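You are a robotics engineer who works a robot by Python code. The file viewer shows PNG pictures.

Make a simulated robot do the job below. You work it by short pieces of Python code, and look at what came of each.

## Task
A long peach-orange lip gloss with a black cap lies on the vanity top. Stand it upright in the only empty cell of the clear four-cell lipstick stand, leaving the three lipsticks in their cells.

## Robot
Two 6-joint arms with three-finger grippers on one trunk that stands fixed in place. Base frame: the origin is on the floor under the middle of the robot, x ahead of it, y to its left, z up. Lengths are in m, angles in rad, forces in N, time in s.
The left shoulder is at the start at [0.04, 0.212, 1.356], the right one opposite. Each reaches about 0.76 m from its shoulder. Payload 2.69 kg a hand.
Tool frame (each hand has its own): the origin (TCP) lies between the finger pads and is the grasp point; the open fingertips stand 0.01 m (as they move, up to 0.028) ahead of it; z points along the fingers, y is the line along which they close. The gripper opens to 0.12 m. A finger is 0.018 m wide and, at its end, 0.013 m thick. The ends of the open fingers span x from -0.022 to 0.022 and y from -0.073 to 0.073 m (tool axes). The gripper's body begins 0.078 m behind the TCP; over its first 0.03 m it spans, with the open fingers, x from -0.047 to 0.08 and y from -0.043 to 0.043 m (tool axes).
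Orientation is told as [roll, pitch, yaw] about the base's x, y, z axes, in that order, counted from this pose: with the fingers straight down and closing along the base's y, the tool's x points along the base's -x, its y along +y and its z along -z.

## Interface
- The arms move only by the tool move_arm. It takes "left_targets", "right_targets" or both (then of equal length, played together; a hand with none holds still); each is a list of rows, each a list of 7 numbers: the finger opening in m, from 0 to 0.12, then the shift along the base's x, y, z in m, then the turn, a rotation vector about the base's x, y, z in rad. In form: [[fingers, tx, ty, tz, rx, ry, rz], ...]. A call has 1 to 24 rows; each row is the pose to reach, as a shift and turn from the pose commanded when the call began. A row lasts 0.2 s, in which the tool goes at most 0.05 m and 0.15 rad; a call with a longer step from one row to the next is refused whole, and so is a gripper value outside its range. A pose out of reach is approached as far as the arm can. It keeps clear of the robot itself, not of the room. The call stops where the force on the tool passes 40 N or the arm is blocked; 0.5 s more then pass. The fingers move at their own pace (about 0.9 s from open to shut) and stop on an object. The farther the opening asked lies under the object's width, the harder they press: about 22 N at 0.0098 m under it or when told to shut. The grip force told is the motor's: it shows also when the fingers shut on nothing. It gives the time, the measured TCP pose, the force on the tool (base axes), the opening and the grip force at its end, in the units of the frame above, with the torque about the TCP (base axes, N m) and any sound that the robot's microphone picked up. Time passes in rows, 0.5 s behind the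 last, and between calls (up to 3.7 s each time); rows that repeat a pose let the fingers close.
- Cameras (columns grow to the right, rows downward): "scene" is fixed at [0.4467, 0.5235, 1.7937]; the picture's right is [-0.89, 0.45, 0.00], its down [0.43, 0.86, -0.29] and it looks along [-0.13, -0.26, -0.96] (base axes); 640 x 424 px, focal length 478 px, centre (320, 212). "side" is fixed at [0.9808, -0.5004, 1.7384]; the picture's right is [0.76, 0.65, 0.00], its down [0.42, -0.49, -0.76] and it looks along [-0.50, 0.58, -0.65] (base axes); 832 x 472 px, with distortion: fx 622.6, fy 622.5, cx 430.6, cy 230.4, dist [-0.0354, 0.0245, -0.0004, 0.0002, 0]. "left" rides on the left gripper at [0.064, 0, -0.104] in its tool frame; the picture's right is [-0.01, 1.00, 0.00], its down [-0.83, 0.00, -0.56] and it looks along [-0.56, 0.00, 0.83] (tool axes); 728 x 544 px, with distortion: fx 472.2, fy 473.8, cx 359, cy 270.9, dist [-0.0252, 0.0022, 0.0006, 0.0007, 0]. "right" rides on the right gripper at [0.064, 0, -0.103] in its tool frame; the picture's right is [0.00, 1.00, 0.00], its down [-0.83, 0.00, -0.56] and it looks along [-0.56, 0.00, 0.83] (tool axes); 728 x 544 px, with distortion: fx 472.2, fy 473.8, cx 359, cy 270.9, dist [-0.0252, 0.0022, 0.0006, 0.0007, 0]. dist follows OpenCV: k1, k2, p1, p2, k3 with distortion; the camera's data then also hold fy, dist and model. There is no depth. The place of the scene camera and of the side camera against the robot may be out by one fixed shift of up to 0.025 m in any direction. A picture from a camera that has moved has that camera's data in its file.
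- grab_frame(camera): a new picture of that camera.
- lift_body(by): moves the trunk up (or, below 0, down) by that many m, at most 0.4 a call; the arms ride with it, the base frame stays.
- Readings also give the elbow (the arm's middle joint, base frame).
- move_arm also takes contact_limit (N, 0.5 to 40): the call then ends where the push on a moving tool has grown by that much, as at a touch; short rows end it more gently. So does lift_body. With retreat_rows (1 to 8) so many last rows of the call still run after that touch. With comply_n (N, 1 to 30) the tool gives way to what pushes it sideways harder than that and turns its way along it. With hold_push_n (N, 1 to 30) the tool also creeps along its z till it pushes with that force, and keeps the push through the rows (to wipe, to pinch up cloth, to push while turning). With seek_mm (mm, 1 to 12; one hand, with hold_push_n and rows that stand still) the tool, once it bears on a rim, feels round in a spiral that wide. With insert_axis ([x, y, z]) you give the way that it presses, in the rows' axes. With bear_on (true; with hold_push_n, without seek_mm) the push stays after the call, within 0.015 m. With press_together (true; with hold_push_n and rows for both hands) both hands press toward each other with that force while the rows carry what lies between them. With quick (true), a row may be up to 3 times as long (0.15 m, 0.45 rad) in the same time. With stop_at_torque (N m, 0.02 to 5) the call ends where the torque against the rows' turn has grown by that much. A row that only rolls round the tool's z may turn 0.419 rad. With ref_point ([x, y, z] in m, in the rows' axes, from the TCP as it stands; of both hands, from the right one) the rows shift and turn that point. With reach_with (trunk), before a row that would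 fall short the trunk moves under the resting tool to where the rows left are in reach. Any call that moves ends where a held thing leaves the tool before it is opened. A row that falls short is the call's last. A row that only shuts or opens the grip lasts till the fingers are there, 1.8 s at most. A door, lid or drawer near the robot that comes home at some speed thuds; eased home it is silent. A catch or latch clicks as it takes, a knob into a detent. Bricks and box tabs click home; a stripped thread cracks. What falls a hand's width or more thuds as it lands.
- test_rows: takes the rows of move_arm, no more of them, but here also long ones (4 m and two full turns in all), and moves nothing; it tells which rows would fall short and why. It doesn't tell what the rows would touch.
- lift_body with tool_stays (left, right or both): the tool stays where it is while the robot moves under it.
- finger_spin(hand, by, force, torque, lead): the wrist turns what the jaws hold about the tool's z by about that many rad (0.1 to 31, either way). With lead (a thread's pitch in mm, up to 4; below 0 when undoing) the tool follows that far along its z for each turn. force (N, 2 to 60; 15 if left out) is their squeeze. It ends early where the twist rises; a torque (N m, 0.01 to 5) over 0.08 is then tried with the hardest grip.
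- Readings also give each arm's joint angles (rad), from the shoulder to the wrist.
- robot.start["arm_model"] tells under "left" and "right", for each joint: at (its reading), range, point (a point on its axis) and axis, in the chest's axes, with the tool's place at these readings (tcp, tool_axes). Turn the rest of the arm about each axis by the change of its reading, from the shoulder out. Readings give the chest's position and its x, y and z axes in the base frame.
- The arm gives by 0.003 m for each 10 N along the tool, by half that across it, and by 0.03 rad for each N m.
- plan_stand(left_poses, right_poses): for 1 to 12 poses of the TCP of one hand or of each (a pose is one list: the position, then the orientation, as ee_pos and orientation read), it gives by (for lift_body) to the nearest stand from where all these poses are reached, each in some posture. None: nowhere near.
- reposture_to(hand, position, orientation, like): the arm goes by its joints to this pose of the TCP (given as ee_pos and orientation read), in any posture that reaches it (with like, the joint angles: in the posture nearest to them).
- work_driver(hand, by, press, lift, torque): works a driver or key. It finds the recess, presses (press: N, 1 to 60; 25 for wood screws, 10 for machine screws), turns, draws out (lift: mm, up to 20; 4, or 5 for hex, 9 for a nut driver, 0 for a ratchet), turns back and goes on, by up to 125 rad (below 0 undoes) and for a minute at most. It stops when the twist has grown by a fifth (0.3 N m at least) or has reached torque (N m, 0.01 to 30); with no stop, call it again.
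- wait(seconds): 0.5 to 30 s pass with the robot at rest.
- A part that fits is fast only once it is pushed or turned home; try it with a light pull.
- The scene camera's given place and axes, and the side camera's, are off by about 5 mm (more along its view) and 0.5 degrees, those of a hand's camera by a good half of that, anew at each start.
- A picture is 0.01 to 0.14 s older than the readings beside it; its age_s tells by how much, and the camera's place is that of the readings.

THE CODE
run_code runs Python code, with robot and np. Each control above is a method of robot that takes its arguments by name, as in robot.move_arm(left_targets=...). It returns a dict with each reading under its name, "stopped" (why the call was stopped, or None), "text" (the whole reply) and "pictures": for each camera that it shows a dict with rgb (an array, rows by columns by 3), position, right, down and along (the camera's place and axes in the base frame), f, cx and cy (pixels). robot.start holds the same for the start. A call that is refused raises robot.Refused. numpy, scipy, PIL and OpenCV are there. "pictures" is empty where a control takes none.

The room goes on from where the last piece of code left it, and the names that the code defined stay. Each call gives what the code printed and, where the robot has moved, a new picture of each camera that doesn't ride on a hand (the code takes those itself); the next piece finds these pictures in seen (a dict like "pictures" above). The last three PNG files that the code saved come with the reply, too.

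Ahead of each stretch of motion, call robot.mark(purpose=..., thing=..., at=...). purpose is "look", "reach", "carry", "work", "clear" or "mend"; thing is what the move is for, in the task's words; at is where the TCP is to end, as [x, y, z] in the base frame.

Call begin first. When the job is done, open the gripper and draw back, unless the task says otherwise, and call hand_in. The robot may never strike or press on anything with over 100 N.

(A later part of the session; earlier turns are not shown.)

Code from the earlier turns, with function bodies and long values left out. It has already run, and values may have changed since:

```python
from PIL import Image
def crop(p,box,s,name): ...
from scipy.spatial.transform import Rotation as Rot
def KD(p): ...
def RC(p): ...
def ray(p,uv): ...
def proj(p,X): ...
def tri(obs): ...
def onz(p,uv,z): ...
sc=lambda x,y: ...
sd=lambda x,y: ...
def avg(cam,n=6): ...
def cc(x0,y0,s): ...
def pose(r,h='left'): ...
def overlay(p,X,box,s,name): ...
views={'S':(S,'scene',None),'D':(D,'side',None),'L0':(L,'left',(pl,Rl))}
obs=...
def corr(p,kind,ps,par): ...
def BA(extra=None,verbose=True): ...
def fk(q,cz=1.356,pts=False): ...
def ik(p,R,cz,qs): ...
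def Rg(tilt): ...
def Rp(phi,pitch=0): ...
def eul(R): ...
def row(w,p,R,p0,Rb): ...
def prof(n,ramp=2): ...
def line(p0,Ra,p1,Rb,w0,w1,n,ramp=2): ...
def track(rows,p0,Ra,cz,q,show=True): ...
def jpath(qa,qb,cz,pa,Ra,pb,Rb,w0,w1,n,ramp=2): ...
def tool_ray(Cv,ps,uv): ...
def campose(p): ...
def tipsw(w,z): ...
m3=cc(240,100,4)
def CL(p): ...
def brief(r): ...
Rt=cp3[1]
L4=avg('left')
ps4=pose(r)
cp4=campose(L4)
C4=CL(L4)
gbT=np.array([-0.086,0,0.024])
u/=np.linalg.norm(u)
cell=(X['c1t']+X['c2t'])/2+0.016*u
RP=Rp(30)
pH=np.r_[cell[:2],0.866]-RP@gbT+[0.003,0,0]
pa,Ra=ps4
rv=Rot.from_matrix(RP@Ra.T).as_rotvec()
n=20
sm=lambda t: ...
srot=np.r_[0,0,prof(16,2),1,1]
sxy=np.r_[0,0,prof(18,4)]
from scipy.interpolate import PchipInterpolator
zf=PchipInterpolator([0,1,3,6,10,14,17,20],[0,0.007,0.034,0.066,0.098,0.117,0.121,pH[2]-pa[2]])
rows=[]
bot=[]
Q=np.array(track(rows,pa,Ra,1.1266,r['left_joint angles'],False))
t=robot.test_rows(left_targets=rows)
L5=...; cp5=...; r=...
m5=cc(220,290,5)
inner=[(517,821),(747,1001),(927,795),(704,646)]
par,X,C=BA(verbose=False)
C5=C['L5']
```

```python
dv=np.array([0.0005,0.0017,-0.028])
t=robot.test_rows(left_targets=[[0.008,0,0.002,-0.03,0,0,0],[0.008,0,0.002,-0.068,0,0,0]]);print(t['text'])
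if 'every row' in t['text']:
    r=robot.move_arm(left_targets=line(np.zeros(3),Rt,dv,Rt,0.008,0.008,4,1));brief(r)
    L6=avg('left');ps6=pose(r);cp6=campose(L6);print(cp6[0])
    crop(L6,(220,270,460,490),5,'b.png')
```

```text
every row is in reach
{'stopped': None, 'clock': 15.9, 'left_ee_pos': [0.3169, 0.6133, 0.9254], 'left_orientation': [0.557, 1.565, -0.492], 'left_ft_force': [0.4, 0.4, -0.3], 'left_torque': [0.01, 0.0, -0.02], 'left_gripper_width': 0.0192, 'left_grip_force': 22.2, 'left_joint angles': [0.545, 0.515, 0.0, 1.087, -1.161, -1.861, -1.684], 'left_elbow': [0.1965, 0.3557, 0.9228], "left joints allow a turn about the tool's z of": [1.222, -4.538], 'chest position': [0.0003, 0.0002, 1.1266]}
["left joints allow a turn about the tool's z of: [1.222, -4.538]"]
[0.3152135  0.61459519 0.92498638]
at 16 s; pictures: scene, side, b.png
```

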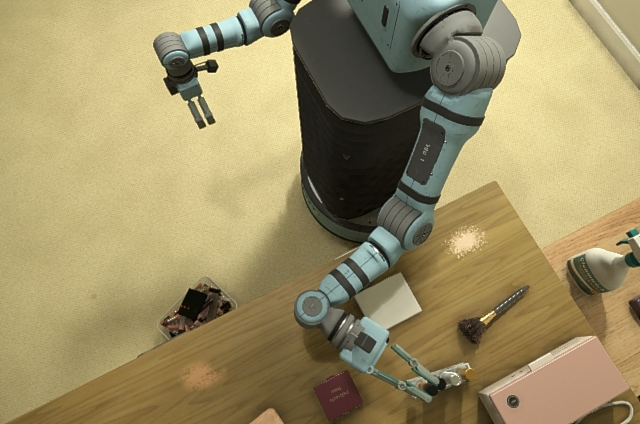

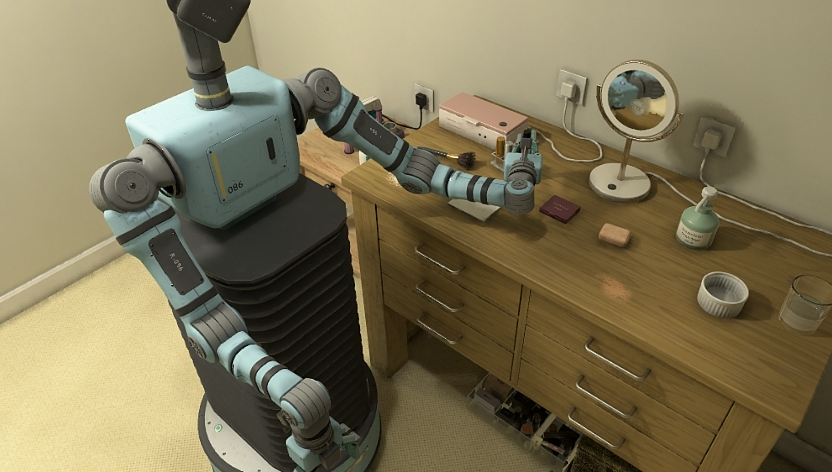

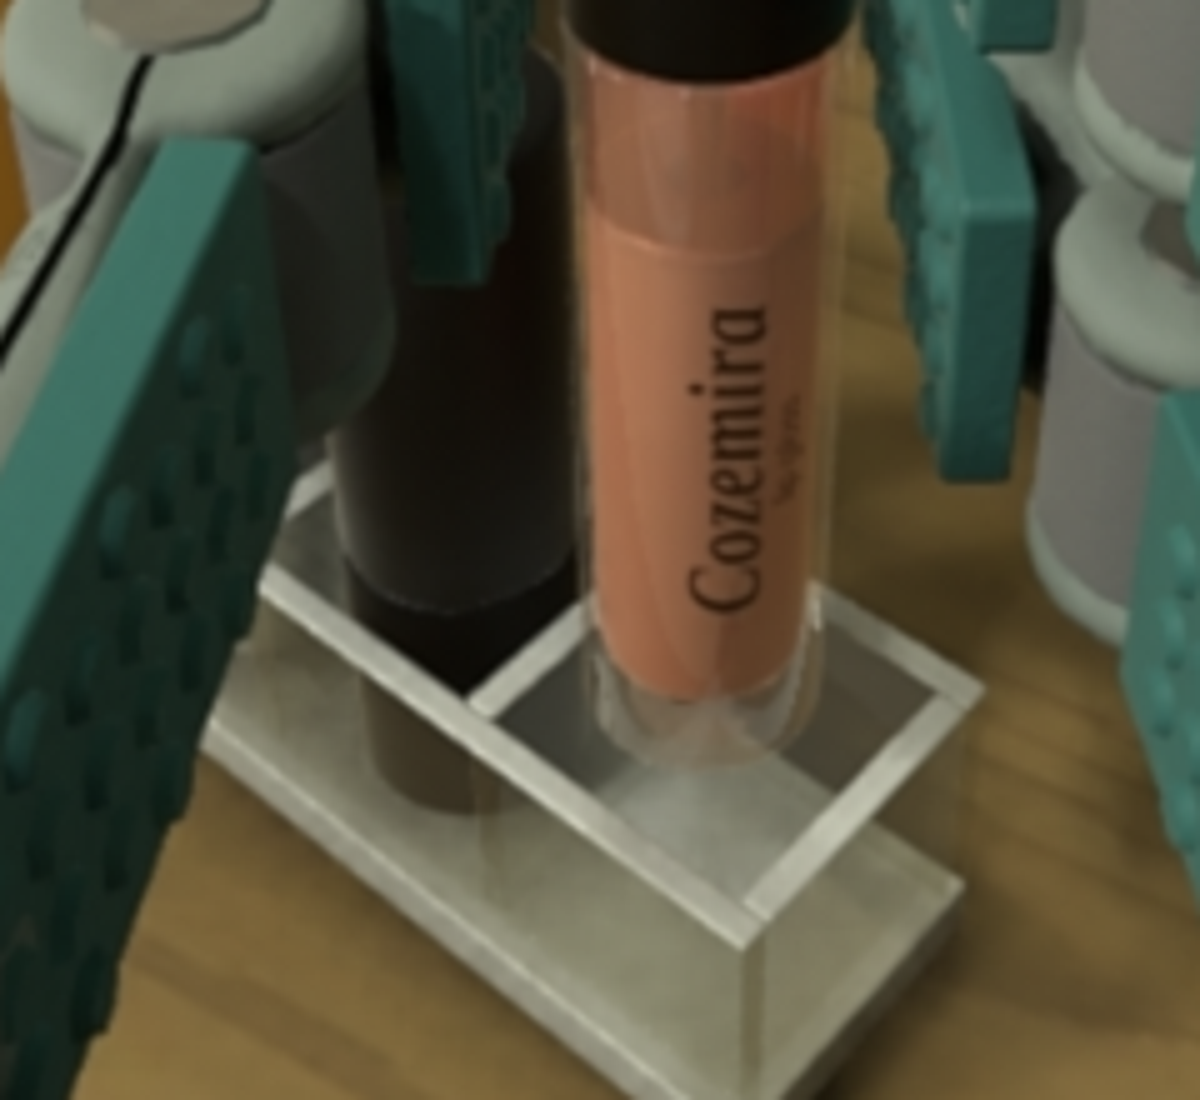

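```python
m6=cc(220,270,5);C6=CL(L6)
I=np.array([onz(C6,m6(*uv),0.8325) for uv in [(493,719),(938,692)]]);print(np.linalg.norm(I[0]-I[1]))
g=cp6[0]+cp6[1]@np.array([-0.0868,-0.0014,0.0225]);e=I.mean(0)-g;print(I.mean(0),g,e)
if np.linalg.norm(e[:2])<0.003:
    rows=[[0.008,float(e[0]*.8),float(e[1]*.8),-z,0,0,0] for z in [0.005,0.010,0.015,0.020,0.025,0.029,0.0315,0.033,0.0345,0.036]]
    r=robot.move_arm(left_targets=rows,contact_limit=2.5);brief(r)
    L7=avg('left');ps7=pose(r);cp7=campose(L7);print(cp7[0])
    crop(L7,(220,110,500,490),3,'b.png')
```

```text
0.036845925462824586
[0.3028081  0.63555467 0.8325    ] [0.30330652 0.63320641 0.83807093] [-0.00049842  0.00234825 -0.00557093]
{'stopped': "stopped in row 9 (left hand): the force on the tool changed by as much as was asked; the commanded pose now lies on the row's line, as far along as the tool got", 'clock': 18.2, 'left_ee_pos': [0.3172, 0.6163, 0.8932], 'left_orientation': [0.55, 1.563, -0.498], 'left_ft_force': [-0.5, -0.9, 1.3], 'left_torque': [0.01, 0.01, -0.03], 'left_gripper_width': 0.0192, 'left_grip_force': 21.9, 'left_joint angles': [0.557, 0.489, 0.0, 0.948, -1.152, -1.817, -1.557], 'left_elbow': [0.1994, 0.3518, 0.9206], "left joints allow a turn about the tool's z of": [1.396, -4.538], 'chest position': [0.0001, -0.0002, 1.1266]}
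["left joints allow a turn about the tool's z of: [1.396, -4.538]", "stopped in row 9 (left hand): the force on the tool changed by as much as was asked; the commanded pose now lies on the row's line, as far along as the tool got"]
[0.31438276 0.61581579 0.89310004]
at 18 s; pictures: scene, side, b.png
```

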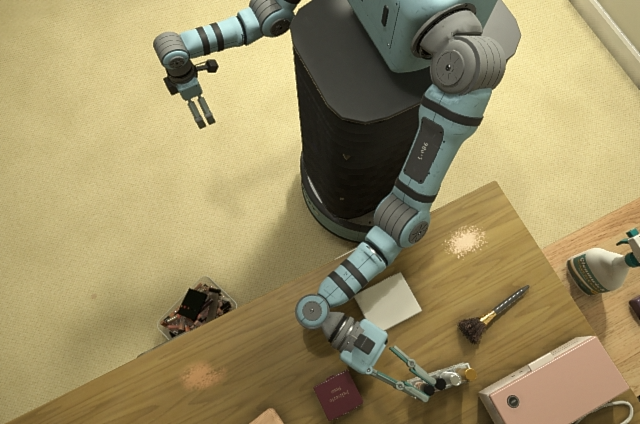

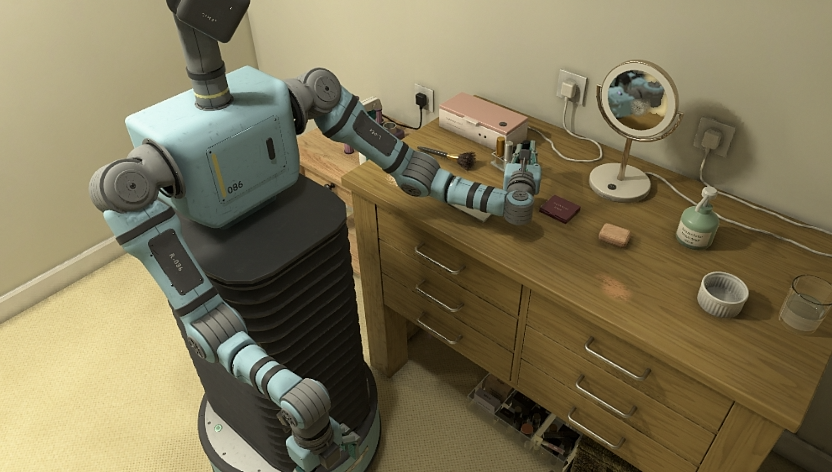

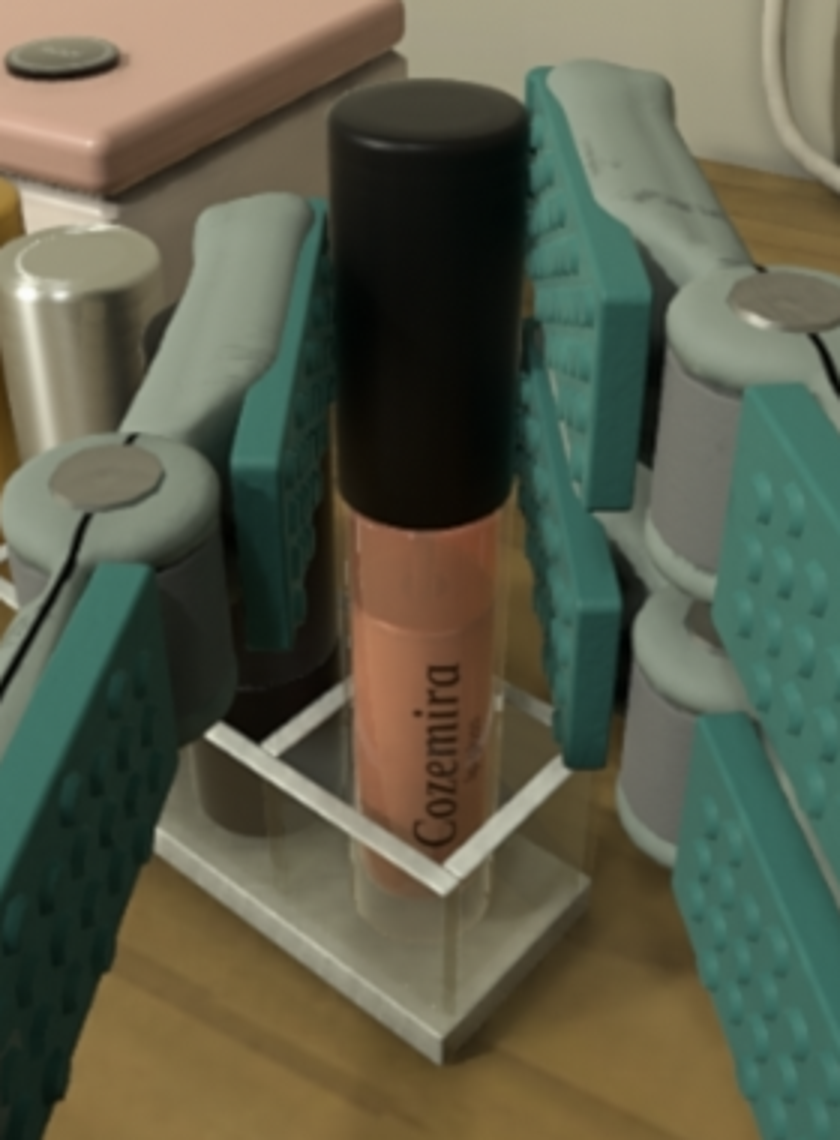

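```python
bk=-RP[:,2]
way=[(0.021,0,0,0),(0.026,0,0,0),(0.032,0,0,0),(0.038,0,0,0),(0.042,0.006,0.001,0),(0.046,0.02,0.006,0),(0.05,0.038,0.018,-0.04),(0.05,0.056,0.038,-0.10),(0.05,0.07,0.058,-0.16),(0.05,0.078,0.07,-0.2)]
rows=[[w]+list(map(float,bk*b_+[0,0,z]))+[0,0,y] for w,b_,z,y in way]
track(rows,ps7[0],ps7[1],1.1266,r['left_joint angles'])
t=robot.test_rows(left_targets=rows);print(t['text'])
if 'every row' in t['text']:
    robot.mark(purpose='clear',thing='peach-orange lip gloss',at=list(map(float,ps7[0]+rows[-1][1:4])))
    r=robot.move_arm(left_targets=rows);brief(r)
    L8=avg('left');S8=avg('scene');D8=avg('side')
    crop(L8,(140,130,540,480),3,'a.png')
    crop(S8,(395,345,495,410),12,'b.png')
    crop(D8,(470,110,590,200),10,'c.png')
```

```text
[0.317 0.616 0.893] [ 0.55  0.49  0.    0.95 -1.15 -1.82 -1.56] 0.0 el [0.201 0.35  0.921] wr [0.427 0.425 0.895]
[0.317 0.616 0.893] [ 0.55  0.49  0.    0.95 -1.15 -1.82 -1.56] 0.0 el [0.201 0.35  0.921] wr [0.427 0.425 0.895]
[0.317 0.616 0.893] [ 0.55  0.49  0.    0.95 -1.15 -1.82 -1.56] 0.0 el [0.201 0.35  0.921] wr [0.427 0.425 0.895]
[0.317 0.616 0.893] [ 0.55  0.49  0.    0.95 -1.15 -1.82 -1.56] 0.0 el [0.201 0.35  0.921] wr [0.427 0.425 0.895]
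[0.32  0.611 0.894] [ 0.56  0.48  0.    0.96 -1.16 -1.83 -1.57] 0.0 el [0.203 0.347 0.921] wr [0.43  0.42  0.896]
[0.327 0.599 0.899] [ 0.58  0.45  0.    0.97 -1.2  -1.85 -1.59] 0.0 el [0.208 0.34  0.92 ] wr [0.437 0.408 0.901]
[0.336 0.583 0.911] [ 0.55  0.42  0.    1.09 -1.23 -1.86 -1.67] 0.0 el [0.205 0.332 0.914] wr [0.439 0.388 0.913]
[0.345 0.568 0.931] [ 0.52  0.4   0.    1.24 -1.27 -1.86 -1.79] 0.0 el [0.2   0.326 0.907] wr [0.436 0.367 0.933]
[0.352 0.556 0.951] [ 0.51  0.38  0.    1.37 -1.3  -1.84 -1.9 ] 0.0 el [0.197 0.322 0.902] wr [0.43  0.35  0.953]
[0.356 0.549 0.963] [ 0.5   0.37  0.    1.44 -1.32 -1.83 -1.96] 0.0 el [0.195 0.319 0.9  ] wr [0.426 0.34  0.965]
every row is in reach
{'stopped': None, 'clock': 20.9, 'left_ee_pos': [0.3559, 0.5495, 0.9612], 'left_orientation': [0.324, 1.564, -0.924], 'left_ft_force': [0.2, 0.1, -0.6], 'left_torque': [0.02, -0.01, -0.04], 'left_gripper_width': 0.0504, 'left_grip_force': 0.0, 'left_joint angles': [0.492, 0.374, 0.0, 1.449, -1.316, -1.827, -1.96], 'left_elbow': [0.1947, 0.3174, 0.8988], "left joints allow a turn about the tool's z of": [1.047, -4.887], 'chest position': [0.0003, -0.0, 1.1266]}
["left joints allow a turn about the tool's z of: [1.047, -4.887]"]
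at 21 s; pictures: scene, side, a.png, b.png, c.png
```

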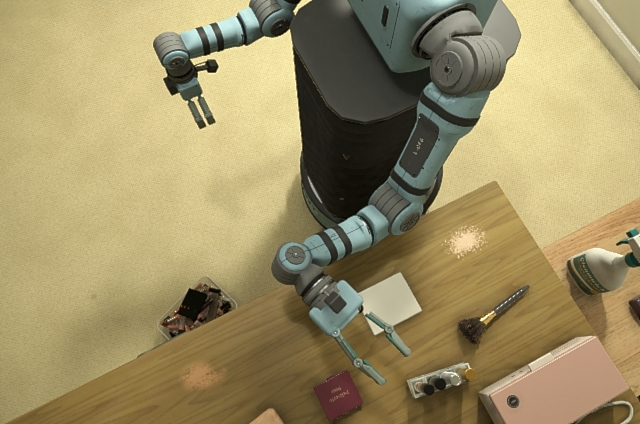

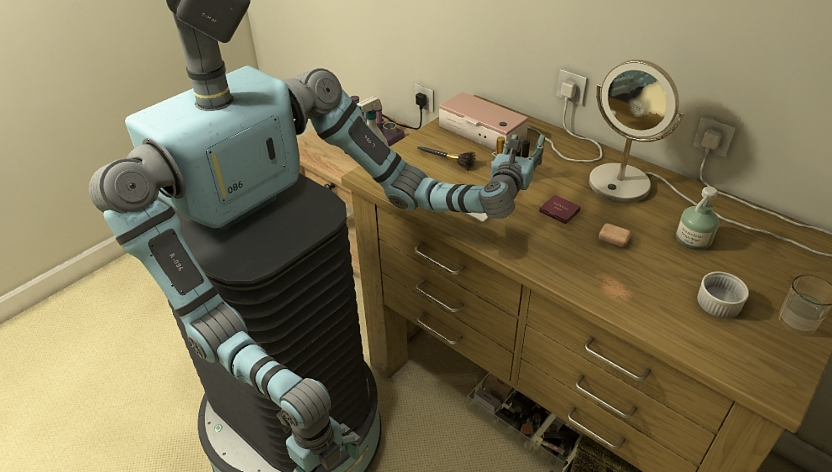

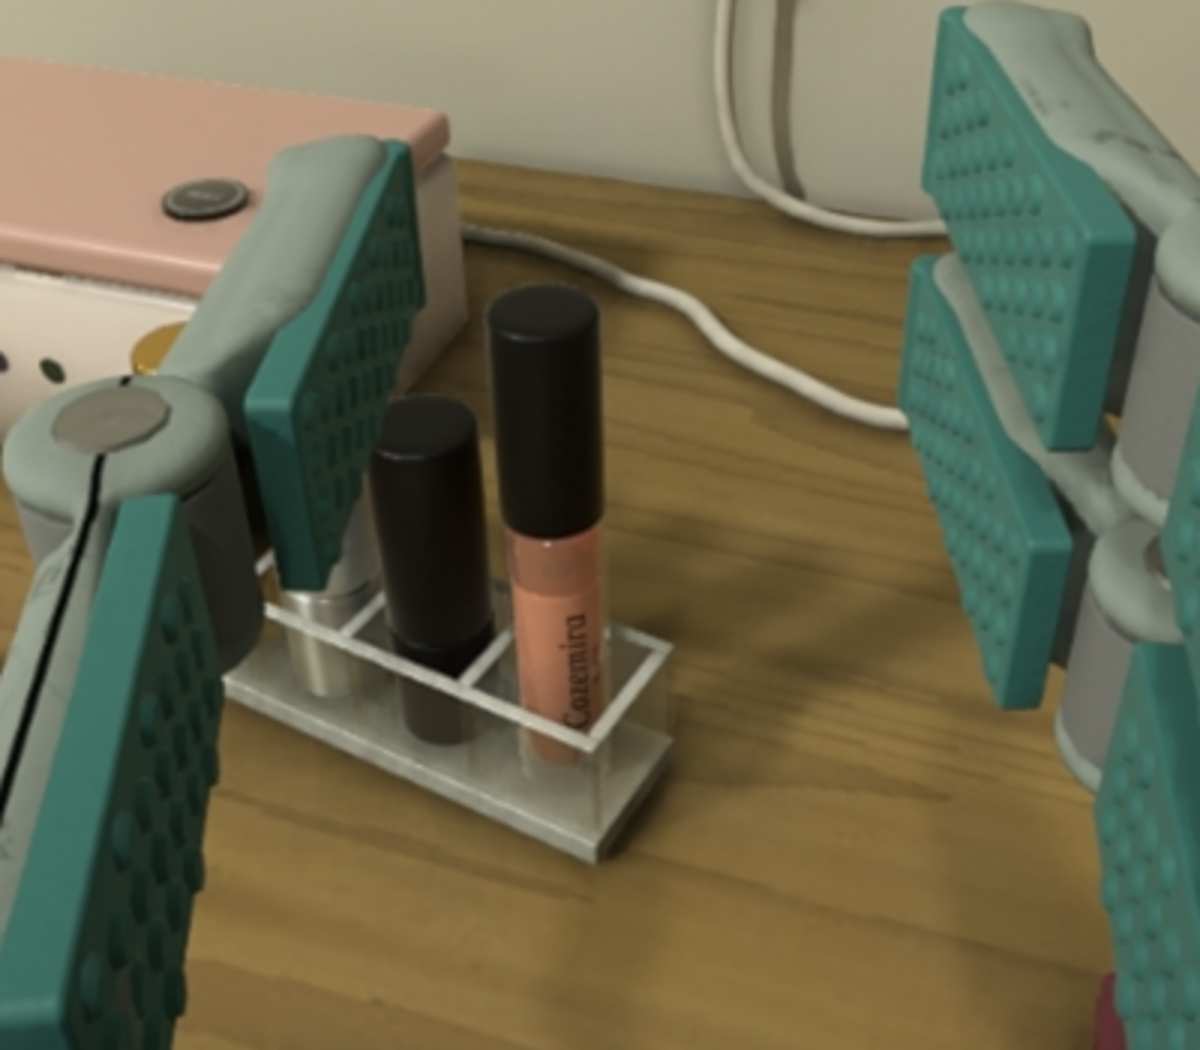

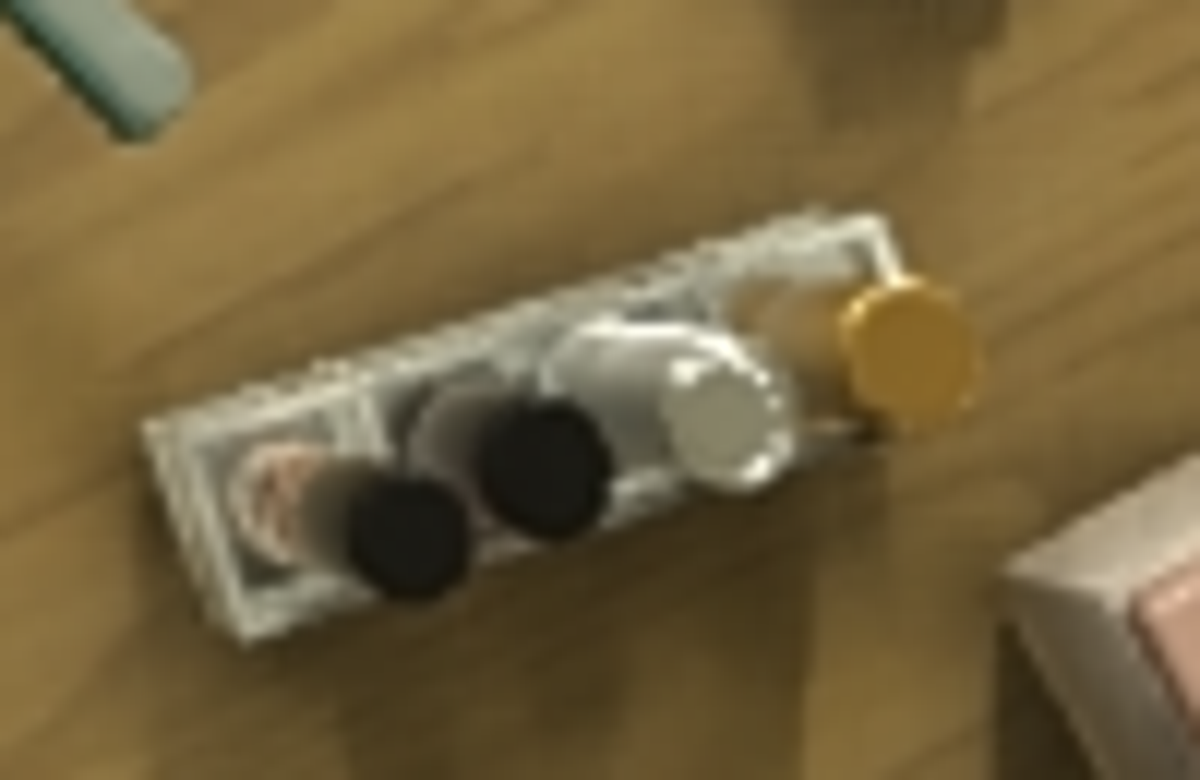

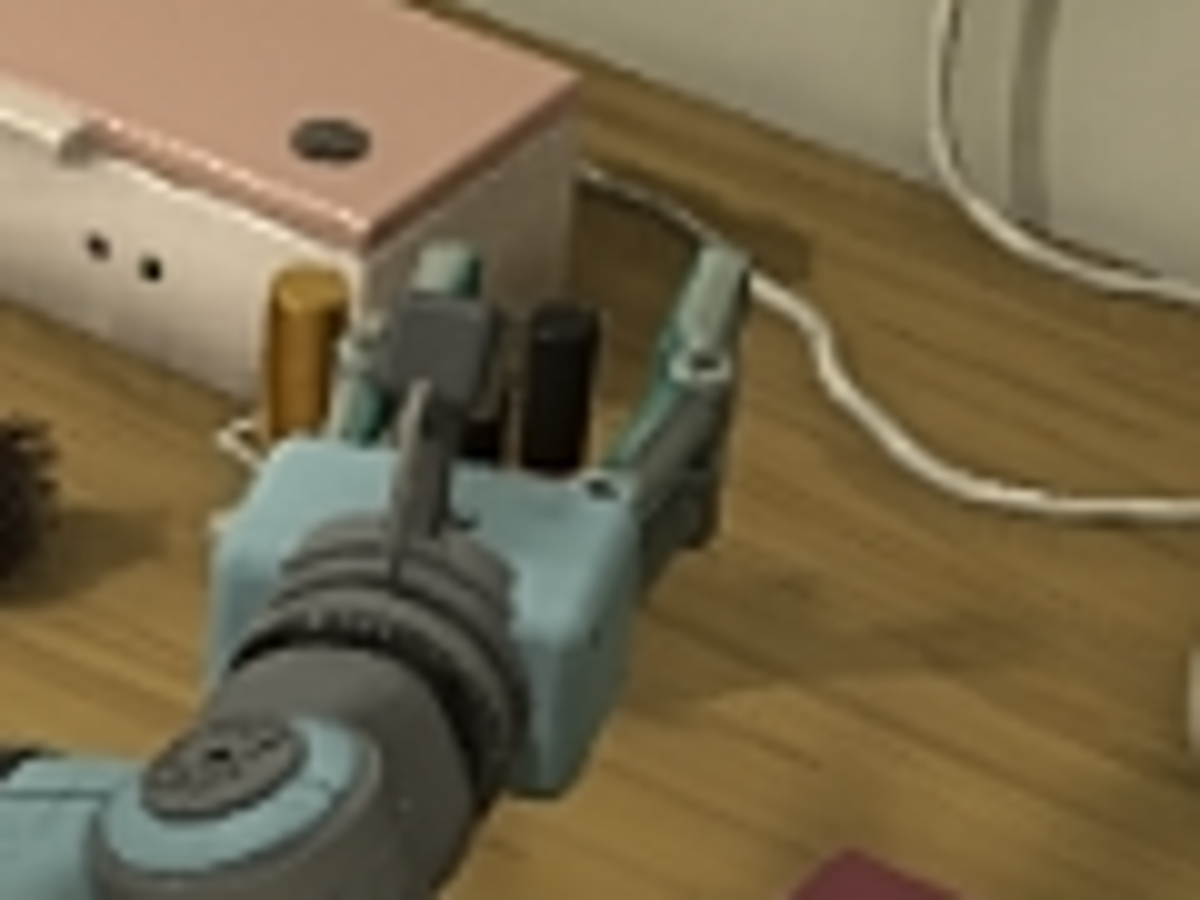

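Request:
hand_in()

```text
Handed in.
```

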